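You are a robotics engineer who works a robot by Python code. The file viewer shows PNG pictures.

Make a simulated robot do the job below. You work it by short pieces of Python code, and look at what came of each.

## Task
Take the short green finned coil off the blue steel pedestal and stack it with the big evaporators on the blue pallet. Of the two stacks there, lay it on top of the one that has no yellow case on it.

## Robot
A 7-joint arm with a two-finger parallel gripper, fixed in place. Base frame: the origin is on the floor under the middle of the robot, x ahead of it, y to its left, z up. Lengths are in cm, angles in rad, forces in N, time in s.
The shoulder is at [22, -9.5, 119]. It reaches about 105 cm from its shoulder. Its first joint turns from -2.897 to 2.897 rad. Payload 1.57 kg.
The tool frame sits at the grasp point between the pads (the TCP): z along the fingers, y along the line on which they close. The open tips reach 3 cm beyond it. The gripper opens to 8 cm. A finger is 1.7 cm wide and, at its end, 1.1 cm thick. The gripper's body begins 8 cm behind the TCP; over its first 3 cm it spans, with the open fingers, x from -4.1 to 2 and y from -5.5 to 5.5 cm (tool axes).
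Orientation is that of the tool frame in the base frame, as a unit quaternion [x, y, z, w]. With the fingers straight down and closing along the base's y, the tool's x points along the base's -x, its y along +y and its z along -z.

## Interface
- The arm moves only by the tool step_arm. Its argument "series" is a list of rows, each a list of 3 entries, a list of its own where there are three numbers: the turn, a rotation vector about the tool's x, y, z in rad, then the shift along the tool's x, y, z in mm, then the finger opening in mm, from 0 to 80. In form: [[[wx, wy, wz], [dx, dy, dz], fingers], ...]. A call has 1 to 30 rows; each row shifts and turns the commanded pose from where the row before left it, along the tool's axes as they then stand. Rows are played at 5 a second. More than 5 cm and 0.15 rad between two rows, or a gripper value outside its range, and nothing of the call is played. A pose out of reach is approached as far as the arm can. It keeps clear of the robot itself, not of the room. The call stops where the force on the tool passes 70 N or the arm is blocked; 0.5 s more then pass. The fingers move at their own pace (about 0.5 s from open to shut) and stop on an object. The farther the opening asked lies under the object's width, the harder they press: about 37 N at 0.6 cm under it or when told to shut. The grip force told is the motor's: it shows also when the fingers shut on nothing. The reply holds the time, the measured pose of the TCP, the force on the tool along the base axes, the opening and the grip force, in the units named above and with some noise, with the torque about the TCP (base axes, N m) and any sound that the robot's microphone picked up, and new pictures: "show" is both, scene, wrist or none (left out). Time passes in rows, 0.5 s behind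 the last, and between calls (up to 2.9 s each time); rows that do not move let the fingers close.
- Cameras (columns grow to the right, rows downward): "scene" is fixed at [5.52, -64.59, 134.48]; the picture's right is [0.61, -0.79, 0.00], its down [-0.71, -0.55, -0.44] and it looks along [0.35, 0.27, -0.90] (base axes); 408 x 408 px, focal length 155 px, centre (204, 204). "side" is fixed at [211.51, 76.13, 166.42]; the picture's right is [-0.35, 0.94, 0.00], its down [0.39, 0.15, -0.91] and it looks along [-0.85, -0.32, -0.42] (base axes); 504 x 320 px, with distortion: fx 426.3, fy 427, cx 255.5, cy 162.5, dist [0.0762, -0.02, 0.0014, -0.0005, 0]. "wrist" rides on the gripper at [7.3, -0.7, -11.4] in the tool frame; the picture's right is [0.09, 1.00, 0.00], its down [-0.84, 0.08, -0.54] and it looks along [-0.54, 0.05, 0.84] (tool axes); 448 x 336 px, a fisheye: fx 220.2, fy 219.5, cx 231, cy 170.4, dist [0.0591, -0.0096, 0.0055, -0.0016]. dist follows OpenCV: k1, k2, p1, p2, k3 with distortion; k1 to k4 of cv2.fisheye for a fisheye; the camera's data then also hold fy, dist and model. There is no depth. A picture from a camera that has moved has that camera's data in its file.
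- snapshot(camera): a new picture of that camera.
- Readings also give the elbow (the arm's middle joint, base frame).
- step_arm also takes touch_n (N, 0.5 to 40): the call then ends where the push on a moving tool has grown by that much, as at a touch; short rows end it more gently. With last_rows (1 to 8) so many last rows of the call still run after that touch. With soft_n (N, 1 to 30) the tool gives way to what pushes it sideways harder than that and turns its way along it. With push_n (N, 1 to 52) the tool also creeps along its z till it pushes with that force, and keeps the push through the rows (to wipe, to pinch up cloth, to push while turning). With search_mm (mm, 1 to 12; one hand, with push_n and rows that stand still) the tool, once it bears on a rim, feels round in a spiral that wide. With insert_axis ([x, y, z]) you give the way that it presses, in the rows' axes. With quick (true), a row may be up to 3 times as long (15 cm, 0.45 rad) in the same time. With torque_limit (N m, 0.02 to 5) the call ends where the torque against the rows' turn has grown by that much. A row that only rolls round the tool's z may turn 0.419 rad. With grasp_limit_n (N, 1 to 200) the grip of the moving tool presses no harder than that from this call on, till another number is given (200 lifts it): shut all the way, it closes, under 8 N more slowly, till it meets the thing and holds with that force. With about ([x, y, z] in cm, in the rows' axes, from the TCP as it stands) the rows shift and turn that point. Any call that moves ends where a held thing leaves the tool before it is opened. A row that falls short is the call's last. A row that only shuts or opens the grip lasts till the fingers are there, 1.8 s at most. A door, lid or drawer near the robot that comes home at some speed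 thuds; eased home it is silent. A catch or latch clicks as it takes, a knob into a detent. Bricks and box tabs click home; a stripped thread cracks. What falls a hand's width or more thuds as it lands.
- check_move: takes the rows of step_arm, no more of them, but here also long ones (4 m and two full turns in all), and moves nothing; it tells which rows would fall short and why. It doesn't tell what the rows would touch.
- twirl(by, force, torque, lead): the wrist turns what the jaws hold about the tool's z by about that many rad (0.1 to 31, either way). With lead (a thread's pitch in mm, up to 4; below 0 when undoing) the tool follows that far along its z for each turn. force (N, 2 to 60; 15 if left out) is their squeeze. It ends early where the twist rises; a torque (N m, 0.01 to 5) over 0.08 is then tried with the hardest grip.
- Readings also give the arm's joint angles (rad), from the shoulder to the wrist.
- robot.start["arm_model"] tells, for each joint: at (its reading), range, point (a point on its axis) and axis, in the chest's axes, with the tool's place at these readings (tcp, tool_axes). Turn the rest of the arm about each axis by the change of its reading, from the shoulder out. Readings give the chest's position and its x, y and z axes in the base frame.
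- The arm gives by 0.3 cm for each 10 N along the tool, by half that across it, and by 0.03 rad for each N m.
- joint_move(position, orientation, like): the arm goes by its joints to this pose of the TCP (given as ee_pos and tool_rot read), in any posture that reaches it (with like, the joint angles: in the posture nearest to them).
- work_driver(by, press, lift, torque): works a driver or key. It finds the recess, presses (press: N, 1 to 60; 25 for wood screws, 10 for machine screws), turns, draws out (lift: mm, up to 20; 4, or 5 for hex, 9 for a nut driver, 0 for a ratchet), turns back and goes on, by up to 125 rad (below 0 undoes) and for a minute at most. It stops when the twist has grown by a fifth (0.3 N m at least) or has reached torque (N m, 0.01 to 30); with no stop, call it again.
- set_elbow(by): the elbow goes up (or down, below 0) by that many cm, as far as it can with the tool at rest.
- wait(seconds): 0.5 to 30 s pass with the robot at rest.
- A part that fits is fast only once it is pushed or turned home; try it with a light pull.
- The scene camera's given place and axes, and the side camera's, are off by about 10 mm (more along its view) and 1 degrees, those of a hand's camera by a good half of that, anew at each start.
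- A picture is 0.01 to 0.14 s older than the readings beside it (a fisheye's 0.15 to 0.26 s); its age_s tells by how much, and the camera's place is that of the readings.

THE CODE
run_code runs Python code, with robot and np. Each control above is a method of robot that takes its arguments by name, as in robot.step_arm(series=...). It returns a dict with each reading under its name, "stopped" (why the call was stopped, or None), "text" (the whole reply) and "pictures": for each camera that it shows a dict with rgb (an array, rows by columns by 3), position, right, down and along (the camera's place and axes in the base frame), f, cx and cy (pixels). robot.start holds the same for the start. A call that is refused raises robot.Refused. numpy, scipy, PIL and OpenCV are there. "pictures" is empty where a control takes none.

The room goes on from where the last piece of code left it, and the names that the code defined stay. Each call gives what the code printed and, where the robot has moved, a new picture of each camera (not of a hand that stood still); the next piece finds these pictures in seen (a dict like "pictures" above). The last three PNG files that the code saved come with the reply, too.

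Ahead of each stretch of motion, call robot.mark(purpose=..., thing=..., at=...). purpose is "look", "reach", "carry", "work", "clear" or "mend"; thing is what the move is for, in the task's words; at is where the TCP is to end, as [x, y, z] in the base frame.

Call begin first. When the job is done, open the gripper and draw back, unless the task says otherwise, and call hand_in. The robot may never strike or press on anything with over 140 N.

Request:
begin()

```text
The code runs in /workdir/runs/start0.
clock: 0.0
ee_pos: [45.09, -40.05, 99.98]
tool_rot: [0.001, 1.0, 0.001, -0.001]
force: [-0.3, -0.1, -0.1]
moment: [0.0, 0.02, -0.01]
grip_width: 8.0
grasp_force: 0.0
joint angles: [0.846, 0.408, -0.091, 2.379, -0.002, 0.414, -1.129]
elbow: [35.46, -25.47, 157.39]
chest position: [22.09, -0.17, 118.92]
chest axes: [[1.0, 0.0, -0.0008], [0.0, 1.0, 0.0012], [0.0008, -0.0012, 1.0]]
at 0 s; pictures: scene, wrist, side
```

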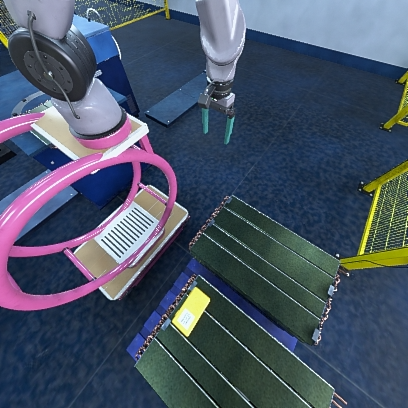

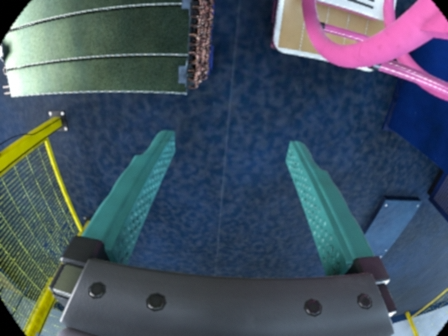

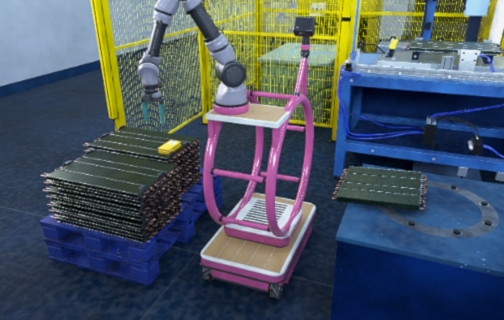

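```python
import cv2, json
from PIL import Image
print({k:(v if k not in('pictures',) else None) for k,v in robot.start.items()})
P=robot.start['pictures']
for k,v in P.items():
    print(k,{a:b for a,b in v.items() if a!='rgb'})
    im=Image.fromarray(v['rgb']); im.resize((im.width*3,im.height*3),Image.LANCZOS).save(k+'0.png')
```

```text
{'stopped': None, 'text': 'clock: 0.0\nee_pos: [45.09, -40.05, 99.98]\ntool_rot: [0.001, 1.0, 0.001, -0.001]\nforce: [-0.3, -0.1, -0.1]\nmoment: [0.0, 0.02, -0.01]\ngrip_width: 8.0\ngrasp_force: 0.0\njoint angles: [0.846, 0.408, -0.091, 2.379, -0.002, 0.414, -1.129]\nelbow: [35.46, -25.47, 157.39]\nchest position: [22.09, -0.17, 118.92]\nchest axes: [[1.0, 0.0, -0.0008], [0.0, 1.0, 0.0012], [0.0008, -0.0012, 1.0]]', 'clock': 0.0, 'ee_pos': [45.09, -40.05, 99.98], 'tool_rot': [0.001, 1.0, 0.001, -0.001], 'force': [-0.3, -0.1, -0.1], 'moment': [0.0, 0.02, -0.01], 'grip_width': 8.0, 'grasp_force': 0.0, 'joint angles': [0.846, 0.408, -0.091, 2.379, -0.002, 0.414, -1.129], 'elbow': [35.46, -25.47, 157.39], 'chest position': [22.09, -0.17, 118.92], 'chest axes': [[1.0, 0.0, -0.0008], [0.0, 1.0, 0.0012], [0.0008, -0.0012, 1.0]], 'pictures': None, 'arm_model': {'at': [0.84614, 0.40823, -0.09023, 2.37958, -0.00227, 0.41294, -1.12923], 'range': [[-2.86234, 2.86234], [-1.46608, 2.05949], [-2.56563, 2.56563], [0.03491, 2.56563], [-2.86234, 2.86234], [-2.86234, 2.86234], [-3.00197, 3.00197]], 'point': [[-0.08, -9.37, -14.92], [-0.1, -9.35, 0.08], [3.33, -13.21, 12.05], [13.49, -25.24, 38.39], [18.06, -31.96, 28.26], [22.83, -39.82, 3.72], [22.84, -39.82, -3.28]], 'axis': [[0.0008, -0.0012, -1.0], [0.7487, 0.6629, -0.0002], [0.2624, -0.2961, 0.9184], [0.8005, 0.5982, -0.0359], [0.1822, -0.2999, -0.9364], [0.7832, 0.3694, -0.5001], [0.0007, -0.0014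, -1.0]], 'slides': [False, False, False, False, False, False, False], 'tcp': [22.85, -39.85, -18.78], 'tool_axes': [[-1.0, 0.0, -0.0007], [0.0, 1.0, -0.0014], [0.0007, -0.0014, -1.0]]}}
scene {'position': array([  5.52, -64.59, 134.48]), 'right': array([ 0.6096, -0.7927,  0.    ]), 'down': array([-0.7118, -0.5473, -0.4403]), 'along': array([ 0.349 ,  0.2684, -0.8979]), 'f': 155.0, 'cx': 204.0, 'cy': 204.0, 'age_s': 0.071}
wrist {'position': array([ 37.81, -40.8 , 111.4 ]), 'right': array([-0.0922,  0.9958,  0.0021]), 'down': array([0.8374, 0.0764, 0.5412]), 'along': array([ 0.5388,  0.0516, -0.8409]), 'f': 220.2, 'cx': 231.0, 'cy': 170.4, 'fy': 219.5, 'dist': array([ 0.0591, -0.0096,  0.0055, -0.0016]), 'model': 'fisheye', 'age_s': 0.208}
side {'position': array([211.51,  76.13, 166.42]), 'right': array([-0.3527,  0.9357,  0.    ]), 'down': array([ 0.389 ,  0.1466, -0.9095]), 'along': array([-0.8511, -0.3208, -0.4157]), 'f': 426.3, 'cx': 255.5, 'cy': 162.5, 'fy': 427.0, 'dist': array([ 0.0762, -0.02  ,  0.0014, -0.0005,  0.    ]), 'model': 'radial', 'age_s': 0.096}
at 0 s; pictures: scene0.png, wrist0.png, side0.png
```

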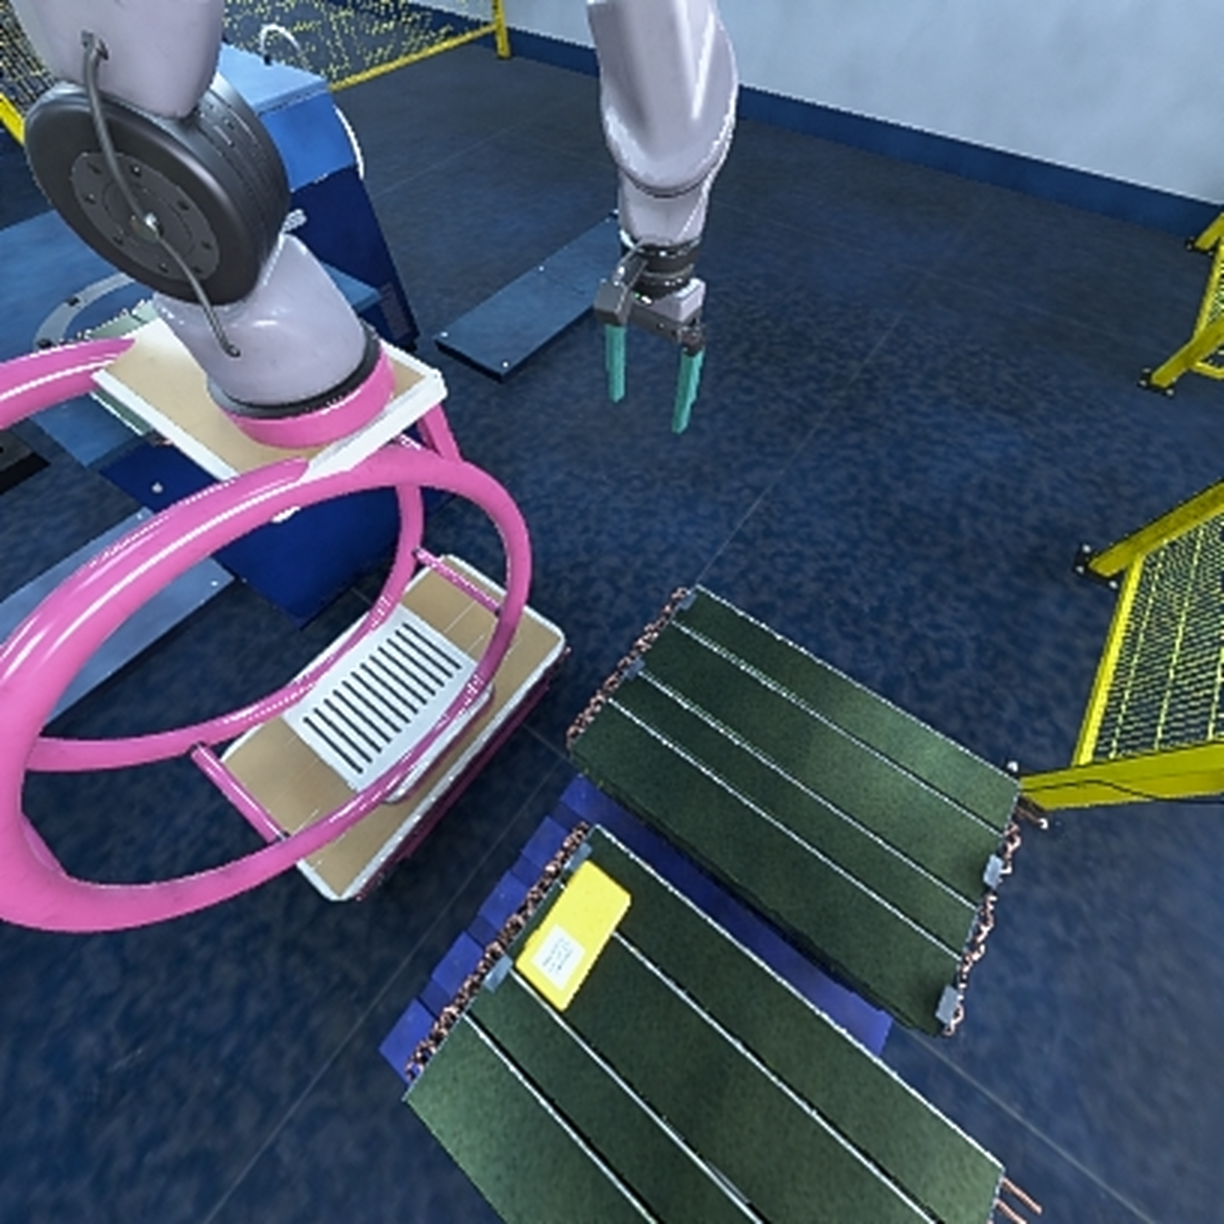

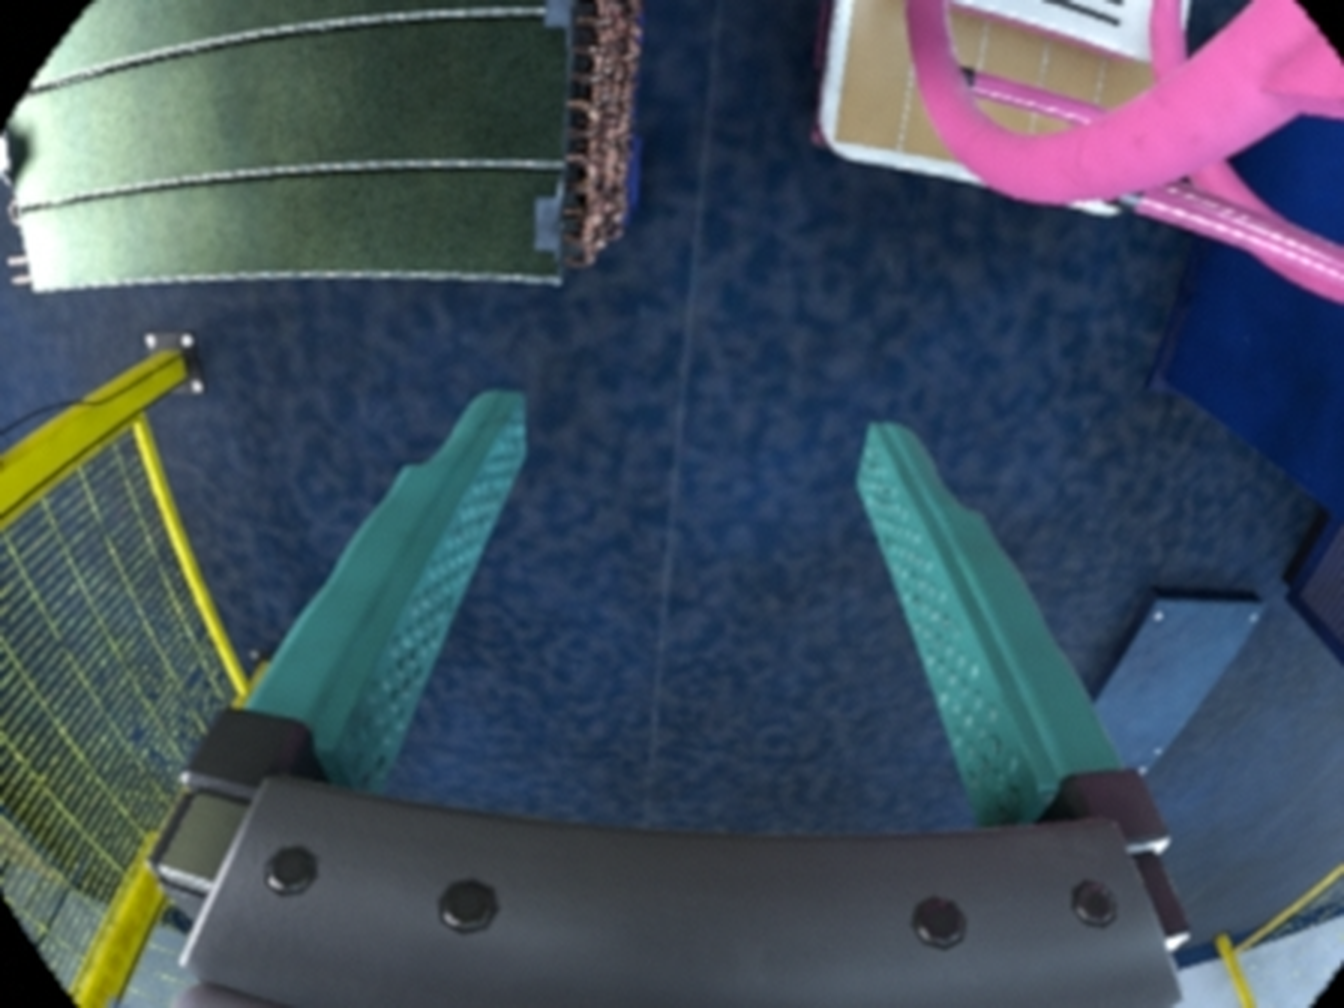

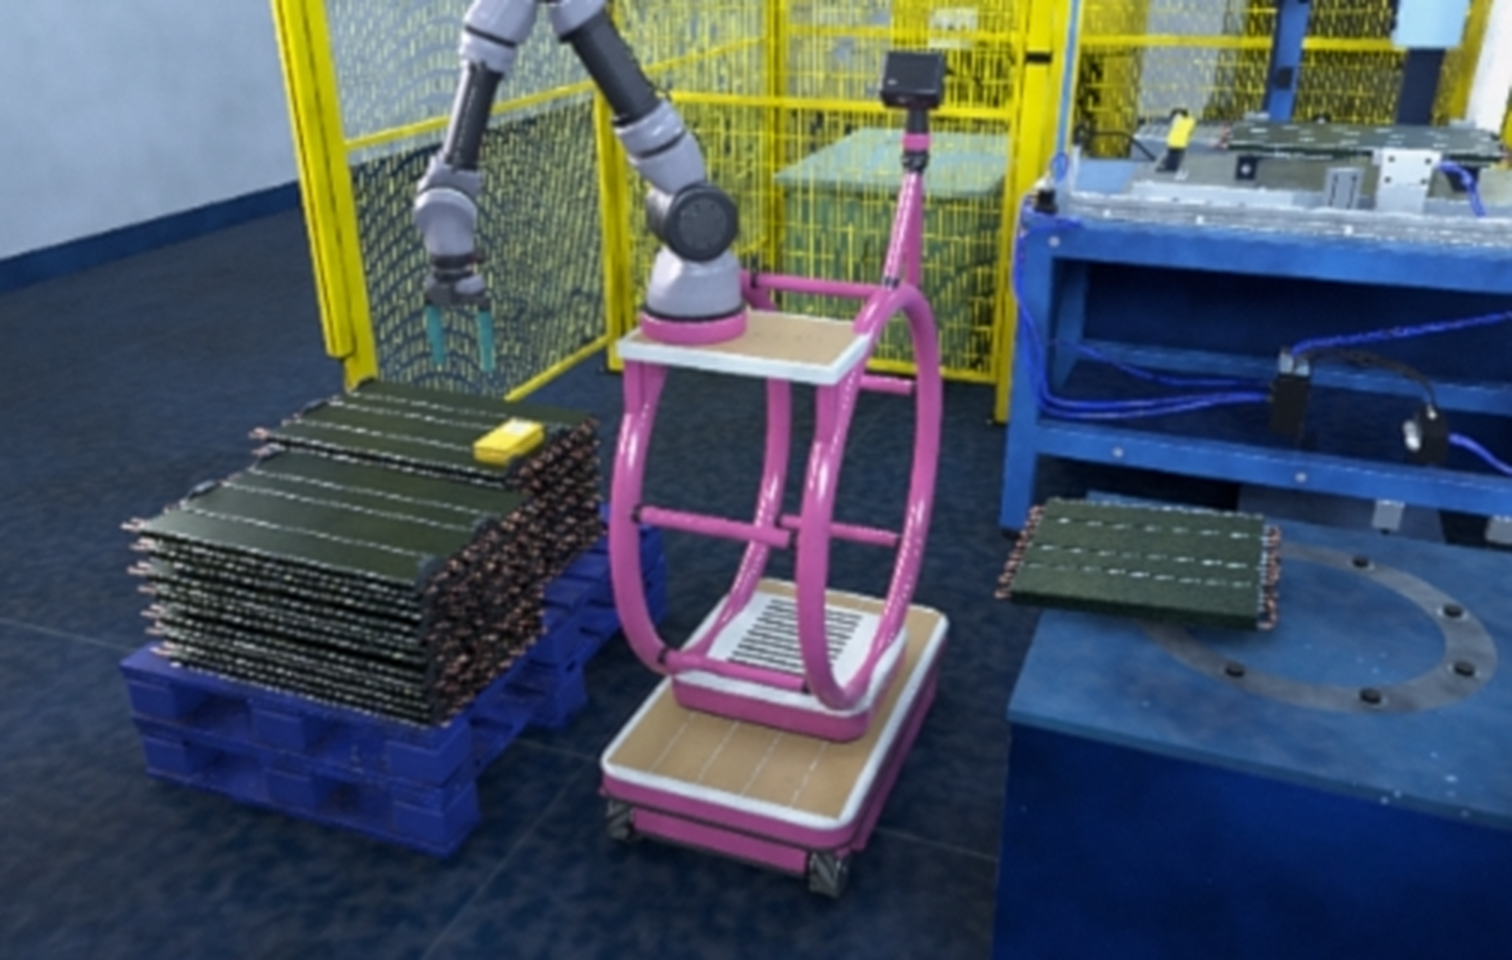

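```python
def avg(cam,n=8):
    L=[]
    for i in range(n):
        r=robot.snapshot(camera=cam)
        p=r['pictures'][cam]; L.append(p['rgb'].astype(float))
    p=dict(p); p['rgb']=np.clip(np.mean(L,0),0,255).astype(np.uint8); return p
def crop(p,x0,y0,x1,y1,s,name,grid=10,gain=1.0):
    im=p['rgb'][y0:y1,x0:x1]
    if gain!=1.0: im=np.clip(255*(im/255.)**(1/gain),0,255).astype(np.uint8)
    im=cv2.resize(im,None,fx=s,fy=s,interpolation=cv2.INTER_CUBIC)
    im=np.ascontiguousarray(im)
    if grid:
        for x in range((x0//grid+1)*grid,x1,grid):
            X=int((x-x0+.5)*s); cv2.line(im,(X,0),(X,8),(255,255,0),1); cv2.putText(im,str(x),(X-12,20),0,0.4,(255,255,0),1)
            for y in range((y0//grid+1)*grid,y1,grid):
                Y=int((y-y0+.5)*s); cv2.circle(im,(X,Y),1,(255,255,0),-1)
        for y in range((y0//grid+1)*grid,y1,grid):
            Y=int((y-y0+.5)*s); cv2.line(im,(0,Y),(8,Y),(255,255,0),1); cv2.putText(im,str(y),(10,Y+4),0,0.4,(255,255,0),1)
    Image.fromarray(im).save(name)
S0=avg('side'); C0=avg('scene'); W0=avg('wrist')
crop(S0,320,150,450,250,10,'a.png',gain=1.4)
crop(S0,30,115,210,290,7,'b.png',gain=1.4)
crop(C0,0,60,150,220,8,'c.png',gain=1.2)
print(robot.snapshot(camera='side')['text'])
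```

```text
taken
at 0 s; pictures: a.png, b.png, c.png
```

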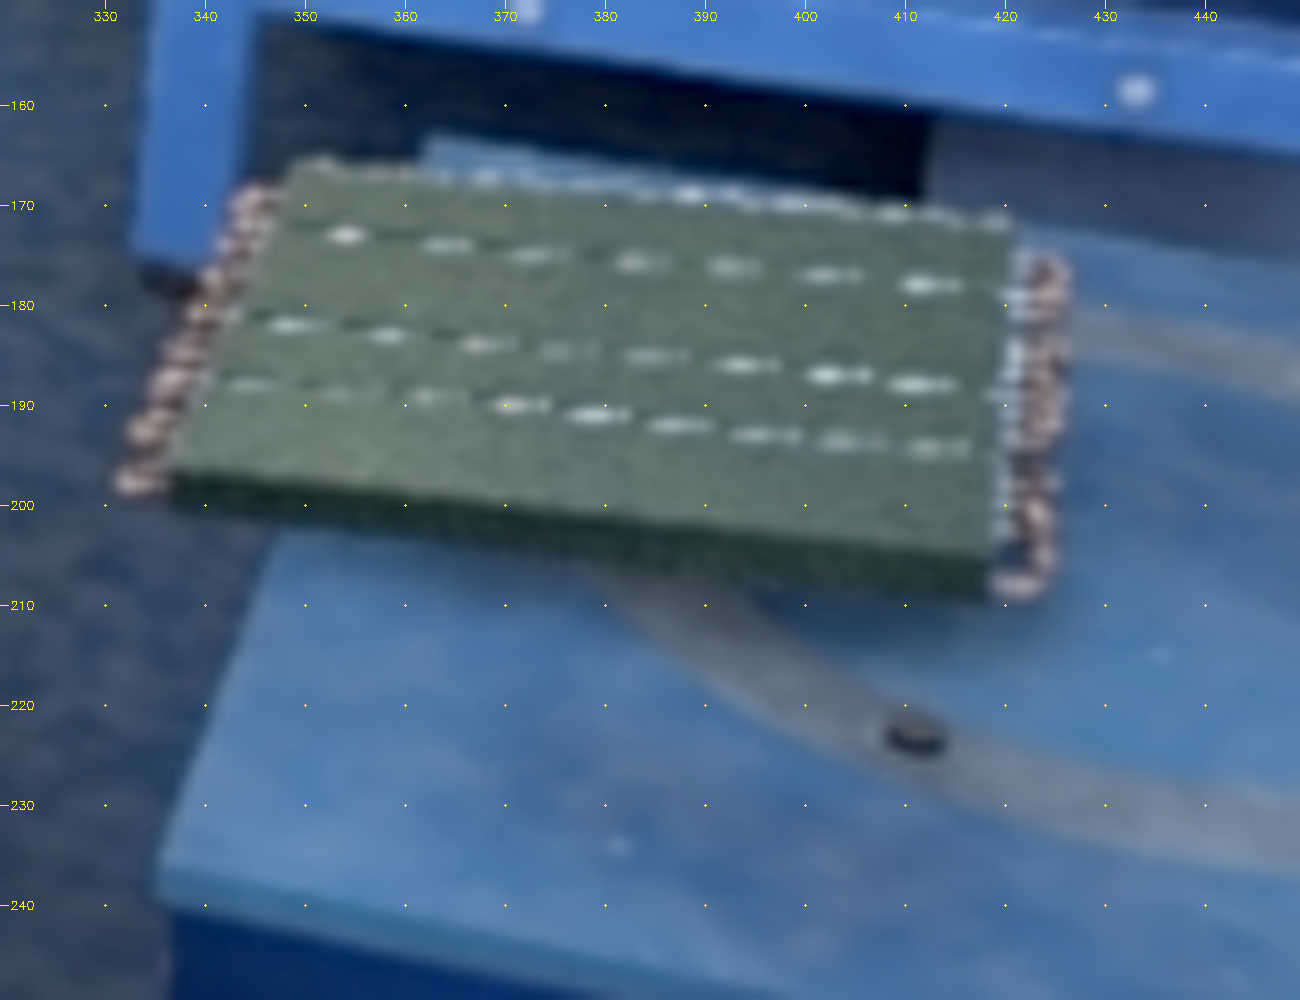

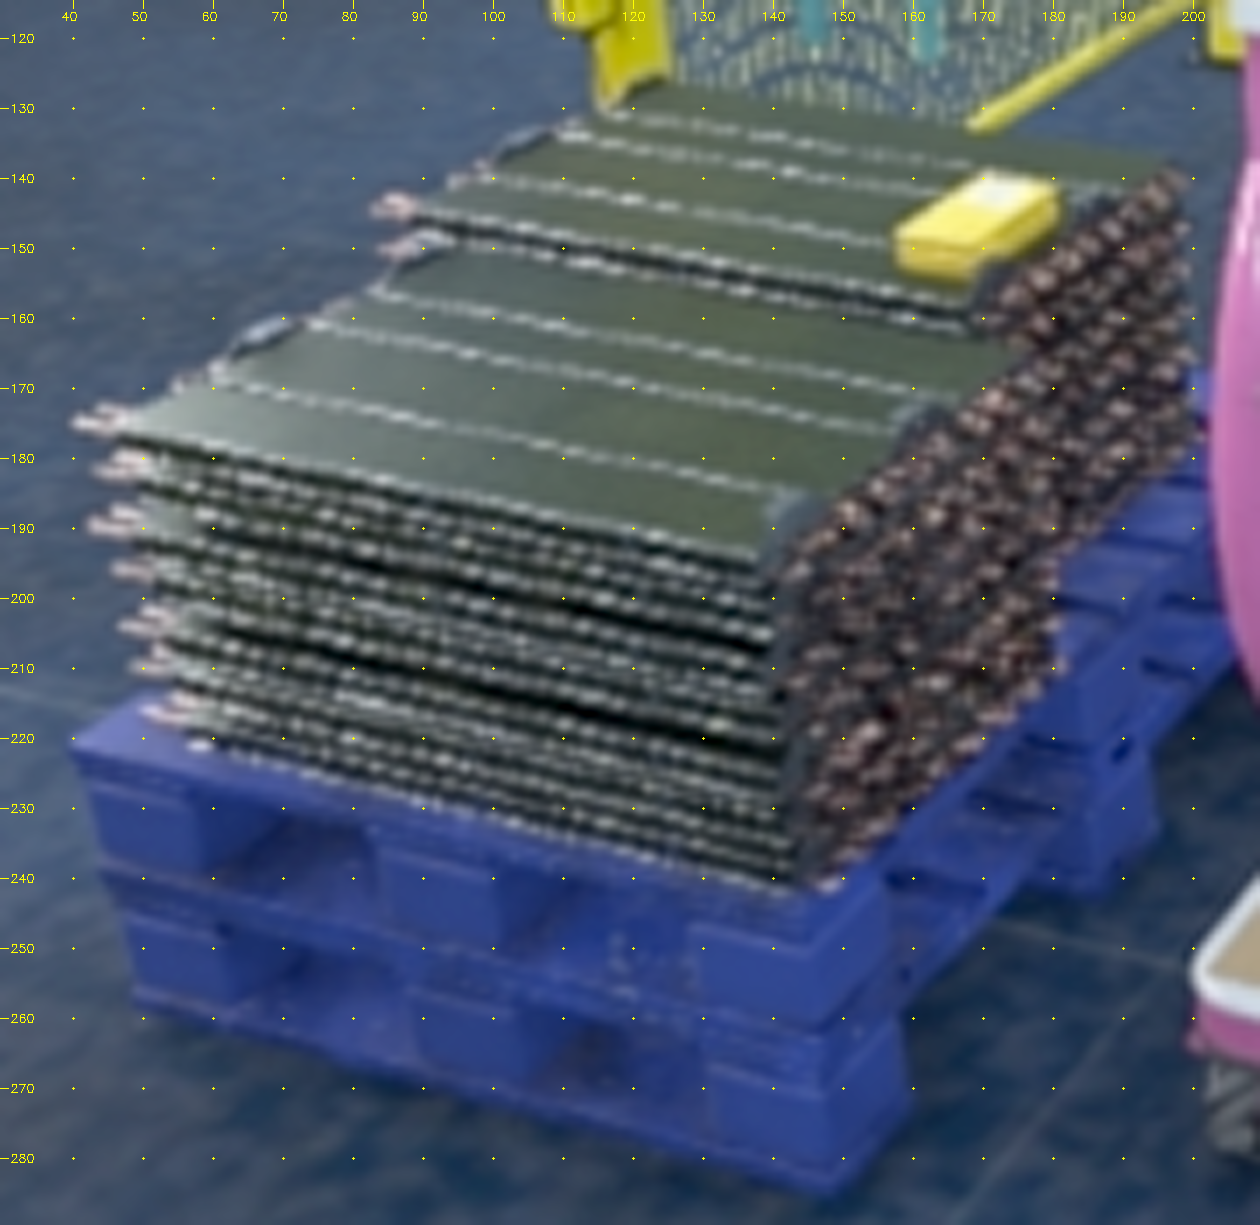

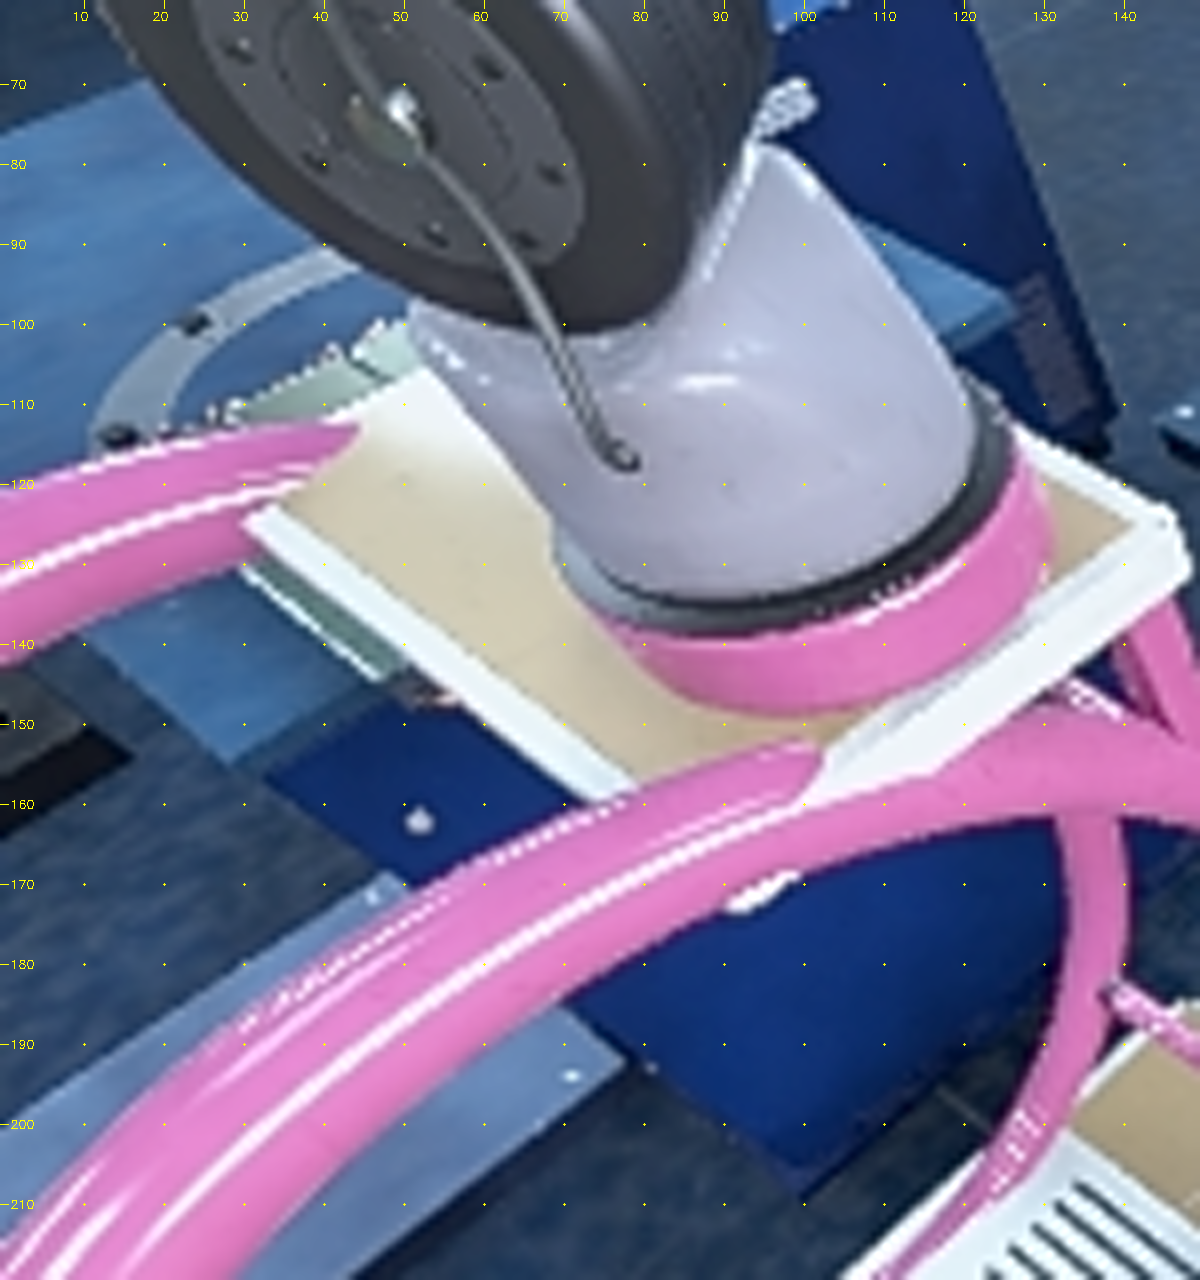

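```python
from scipy.spatial.transform import Rotation as Rot
def ray(p,u,v):
    f=p['f']; fy=p.get('fy',f)
    K=np.array([[f,0,p['cx']],[0,fy,p['cy']],[0,0,1.]])
    pt=np.array([[[u,v]]],float)
    m=p.get('model')
    if m=='fisheye': x,y=cv2.fisheye.undistortPoints(pt,K,np.array(p['dist'],float))[0,0]
    elif m=='radial': x,y=cv2.undistortPoints(pt,K,np.array(p['dist'],float))[0,0]
    else: x,y=(u-p['cx'])/f,(v-p['cy'])/fy
    d=x*np.array(p['right'])+y*np.array(p['down'])+np.array(p['along'])
    return np.array(p['position'],float),d/np.linalg.norm(d)
def proj(p,X):
    X=np.atleast_2d(np.array(X,float))-p['position']
    c=np.stack([X@p['right'],X@p['down'],X@p['along']],1)
    f=p['f']; fy=p.get('fy',f); m=p.get('model')
    K=np.array([[f,0,p['cx']],[0,fy,p['cy']],[0,0,1.]])
    if m=='fisheye':
        r=np.hypot(c[:,0],c[:,1]); th=np.arctan2(r,c[:,2]); k=p['dist']
        td=th*(1+k[0]*th**2+k[1]*th**4+k[2]*th**6+k[3]*th**8)
        return np.stack([p['cx']+f*td*c[:,0]/r,p['cy']+fy*td*c[:,1]/r],1)
    d=np.array(p['dist'],float) if m=='radial' else np.zeros(5)
    return cv2.projectPoints(c,np.zeros(3),np.zeros(3),K,d)[0][:,0]
def tri(*obs):
    A=np.zeros((3,3));b=np.zeros(3);R=[]
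    for p,u,v in obs:
        o,d=ray(p,u,v); M=np.eye(3)-np.outer(d,d); A+=M;b+=M@o;R.append((o,M))
    X=np.linalg.solve(A,b)
    return X.round(1),[round(float(np.linalg.norm(M@(X-o))),2) for o,M in R]
def onz(p,u,v,z):
    o,d=ray(p,u,v); return (o+d*(z-o[2])/d[2]).round(1)
print('ped near',tri((S0,335,235.5),(C0,126,97)))
print('ped far',tri((S0,362,163),(C0,28.5,155)))
print('coil far corner',tri((S0,349,165.5),(C0,47,144)))
print('stack corner +x+y',tri((S0,138,194),(C0,232.5,195),(W0,186.5,93.5)))
print('stack corner +x-y',tri((S0,47,175.5),(C0,339.5,260),(W0,11,96.5)))
print('finger',tri((S0,146,122),(C0,226,143.5)),tri((S0,162,123),(C0,205,133)))
crop(C0,170,180,360,360,6,'a.png',gain=1.4)
crop(S0,180,0,360,160,7,'b.png',gain=1.0)
```

```text
ped near (array([65.6, 54.5, 67.7]), [0.93, 0.93])
ped far (array([-5.5, 55. , 68.4]), [1.66, 1.66])
coil far corner (array([ 5.6, 49.8, 71.1]), [1.42, 1.42])
stack corner +x+y (array([ 49.8, -50.6,  58.6]), [0.49, 0.74, 0.79])
stack corner +x-y (array([  49.8, -108.7,   59.6]), [0.06, 0.03, 0.03])
finger (array([ 42.7, -45.3,  96.6]), [0.03, 0.03]) (array([ 42. , -36.8,  96.9]), [0.15, 0.15])
at 0 s; pictures: a.png, b.png
```

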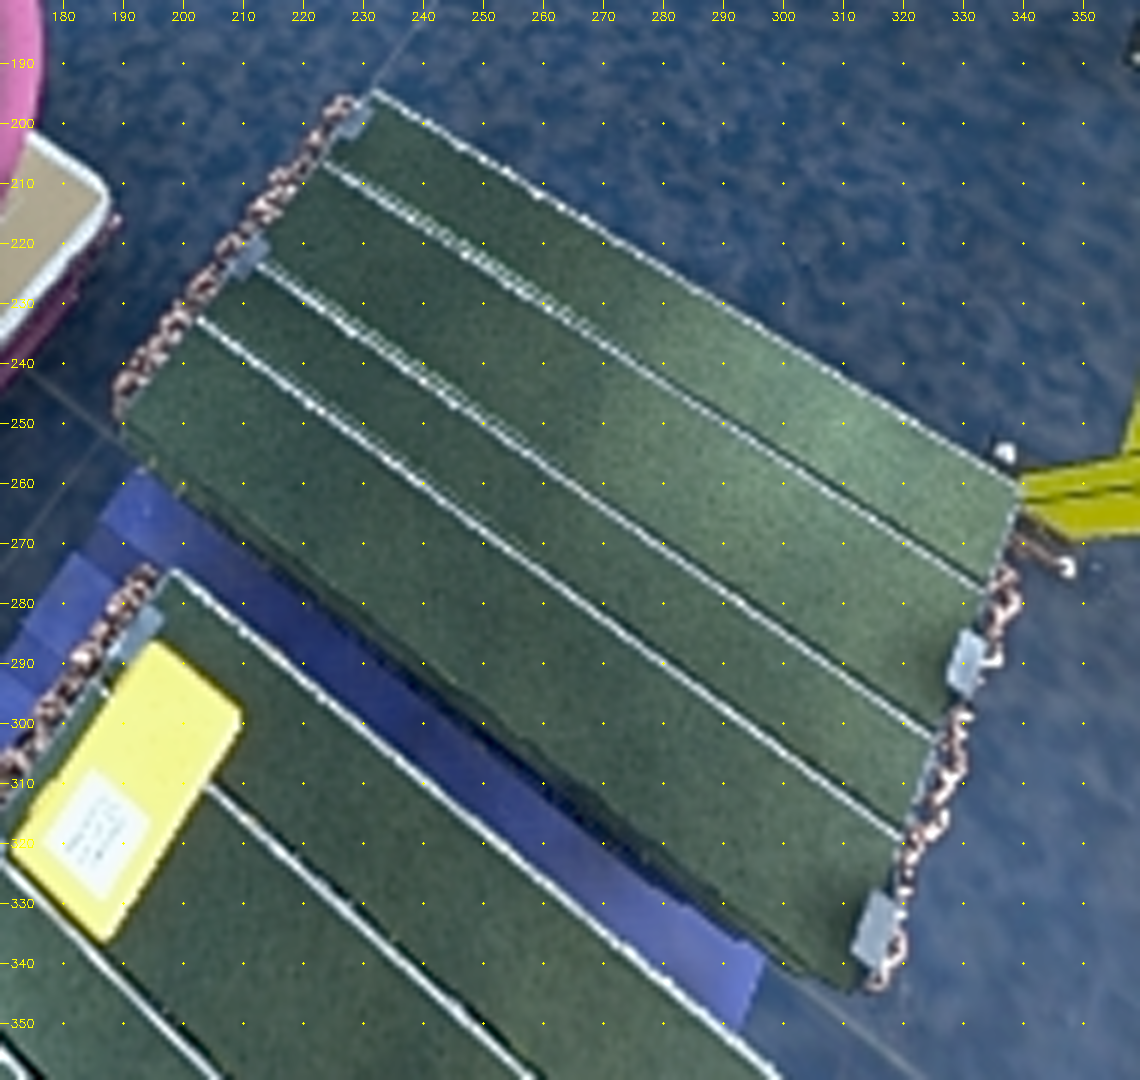

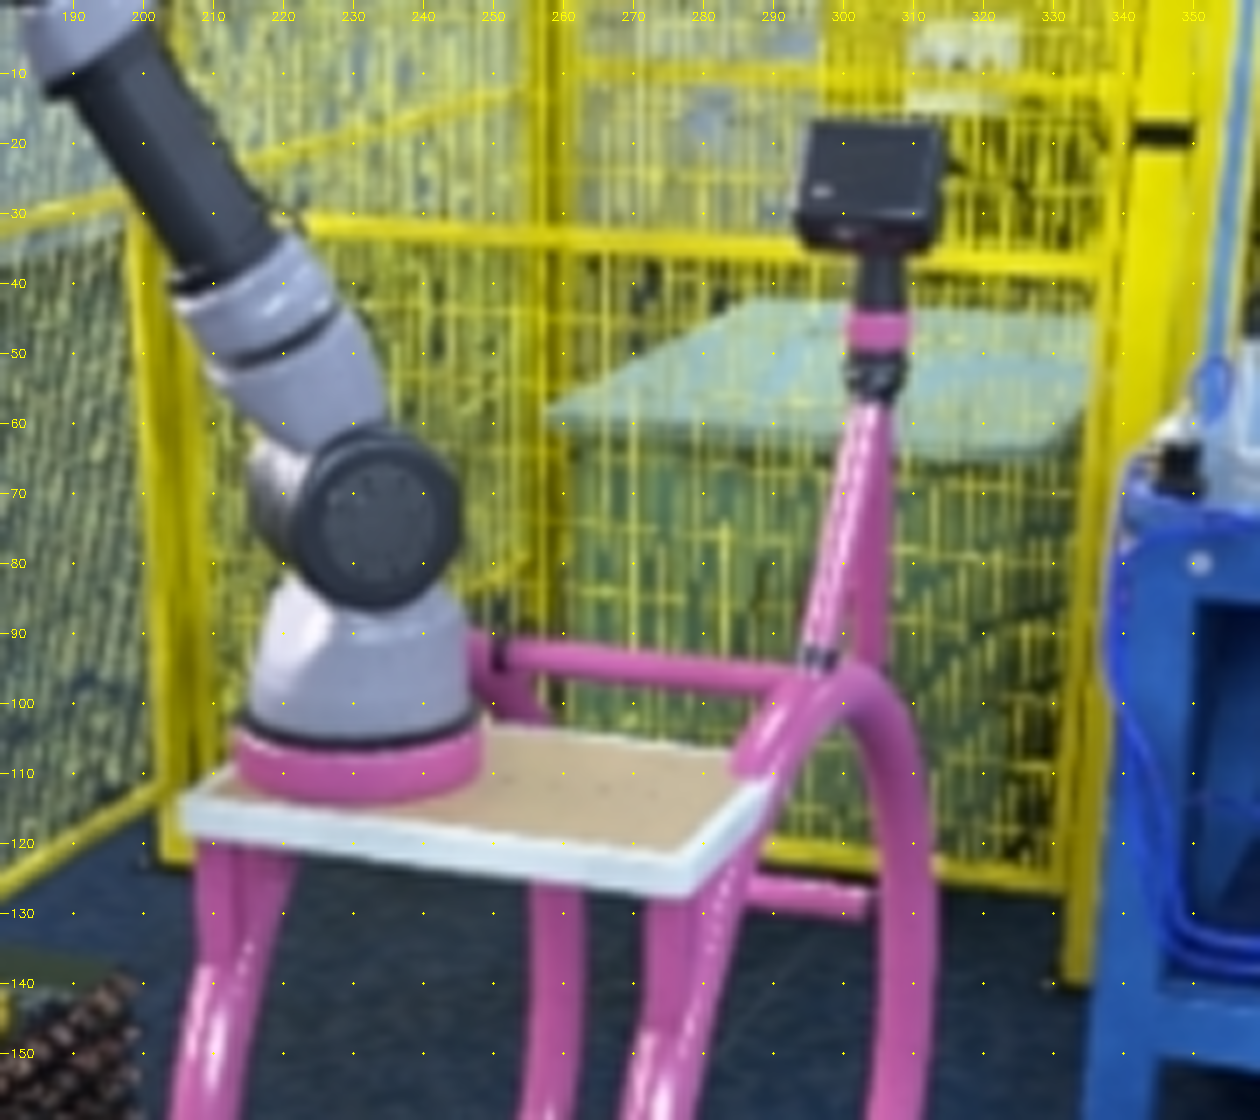

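```python
for z in (70,72,74):
    print(z,[onz(S0,u,v,z).tolist() for u,v in [(349,165.5),(421,171.5),(419,205),(335.5,196.5)]])
    print('   ped',[onz(S0,u,v,z-4).tolist() for u,v in [(362,163),(347,203),(335,235.5),(400,246),(449,175.5)]])
print('stack',[onz(C0,u,v,59).tolist() for u,v in [(232,194.5),(339.5,261),(312,344),(189.5,249)]])
print('stack2',[onz(C0,u,v,60).tolist() for u,v in [(198,274.5),(334,389),(135.5,365)]])
print('plate', tri((S0,205.5,114),(C0,146,124)), tri((S0,290,108),(C0,31,124)), onz(S0,277,122,100))
print('base', tri((S0,201,254),(C0,188,212),(W0,276,50)))
AM=robot.start['arm_model']
chest=np.array(robot.start['chest position']); CA=np.array(robot.start['chest axes']).T
def fk(q,all_=False):
    R=np.eye(3);t=np.zeros(3);pts=[];axs=[]
    for i in range(7):
        a=np.array(AM['axis'][i]);a/=np.linalg.norm(a);p=np.array(AM['point'][i])
        pts.append(chest+CA@(R@p+t));axs.append(CA@R@a)
        Ri=Rot.from_rotvec(a*(q[i]-AM['at'][i])).as_matrix()
        t=R@(p-Ri@p)+t;R=R@Ri
    P_=chest+CA@(R@np.array(AM['tcp'])+t);Rt=CA@R@np.array(AM['tool_axes']).T
    return (P_,Rt,np.array(pts),np.array(axs)) if all_ else (P_,Rt)
q0=np.array(robot.start['joint angles'])
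np.set_printoptions(precision=3,suppress=True,linewidth=160)
print(fk(q0,True)); print(fk(np.zeros(7),True))
```

```text
70 [[0.1, 49.8, 70.0], [-5.7, 85.4, 70.0], [30.8, 85.4, 70.0], [36.3, 49.6, 70.0]]
   ped [[-14.6, 55.0, 66.0], [33.4, 54.7, 66.0], [61.8, 54.6, 66.0], [59.7, 79.7, 66.0], [-14.7, 99.4, 66.0]]
72 [[4.4, 50.3, 72.0], [-1.2, 85.2, 72.0], [34.5, 85.2, 72.0], [40.0, 50.2, 72.0]]
   ped [[-10.1, 55.4, 68.0], [36.9, 55.1, 68.0], [64.8, 55.0, 68.0], [62.7, 79.7, 68.0], [-10.2, 98.9, 68.0]]
74 [[8.8, 50.9, 74.0], [3.4, 85.0, 74.0], [38.3, 85.0, 74.0], [43.6, 50.7, 74.0]]
   ped [[-5.6, 55.8, 70.0], [40.4, 55.6, 70.0], [67.7, 55.5, 70.0], [65.7, 79.6, 70.0], [-5.7, 98.4, 70.0]]
stack [[49.1, -50.8, 59.0], [49.7, -109.2, 59.0], [13.1, -109.9, 59.0], [11.8, -51.1, 59.0]]
stack2 [[5.6, -61.2, 60.0], [6.1, -119.5, 60.0], [-30.7, -61.8, 60.0]]
plate (array([ 30.7, -19.4,  99.6]), [0.9, 0.9]) (array([ 6.8, 17. , 98.4]), [2.02, 2.02]) [ 28.9  18.2 100. ]
base (array([ 37.5, -23. ,  18.9]), [0.89, 1.19, 1.21])
(array([ 44.919, -40.024, 100.094]), array([[-1.   ,  0.002, -0.   ],
       [ 0.002,  1.   , -0.   ],
       [ 0.   , -0.   , -1.   ]]), array([[ 21.998,  -9.522, 103.989],
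       [ 21.99 ,  -9.52 , 118.989],
       [ 25.428, -13.392, 130.953],
       [ 35.605, -25.449, 157.274],
       [ 40.166, -32.168, 147.139],
       [ 44.918, -40.022, 122.594],
       [ 44.922, -40.013, 115.594]]), array([[-0.   ,  0.   , -1.   ],
       [ 0.749,  0.663, -0.   ],
       [ 0.263, -0.297,  0.918],
       [ 0.801,  0.598, -0.036],
       [ 0.182, -0.3  , -0.937],
       [ 0.783,  0.369, -0.5  ],
       [-0.   , -0.   , -1.   ]]))
(array([ 21.987,  -9.526, 223.484]), array([[ 1., -0., -0.],
       [ 0.,  1.,  0.],
       [ 0., -0.,  1.]]), array([[ 21.998,  -9.522, 103.989],
       [ 21.991,  -9.527, 118.989],
       [ 21.997,  -9.52 , 132.025],
       [ 26.05 ,  -9.528, 162.444],
       [ 21.982,  -9.525, 174.778],
       [ 21.981,  -9.526, 200.983],
       [ 21.987,  -9.517, 207.983]]), array([[-0.   ,  0.   , -1.   ],
       [-0.   ,  1.   , -0.   ],
       [-0.   , -0.   ,  1.   ],
       [ 0.   ,  1.   , -0.   ],
       [-0.   ,  0.   ,  1.   ],
       [-0.   ,  0.866,  0.5  ],
       [-0.   ,  0.   ,  1.   ]]))
at 0 s; pictures: none, as the robot has not moved
```

```python
crop(S0,190,90,330,310,6,'a.png',gain=1.2)
crop(C0,0,100,200,320,6,'b.png',gain=1.2)
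crop(S0,320,150,504,320,7,'c.png',gain=1.5)
```

```text
at 0 s; pictures: a.png, b.png, c.png
```

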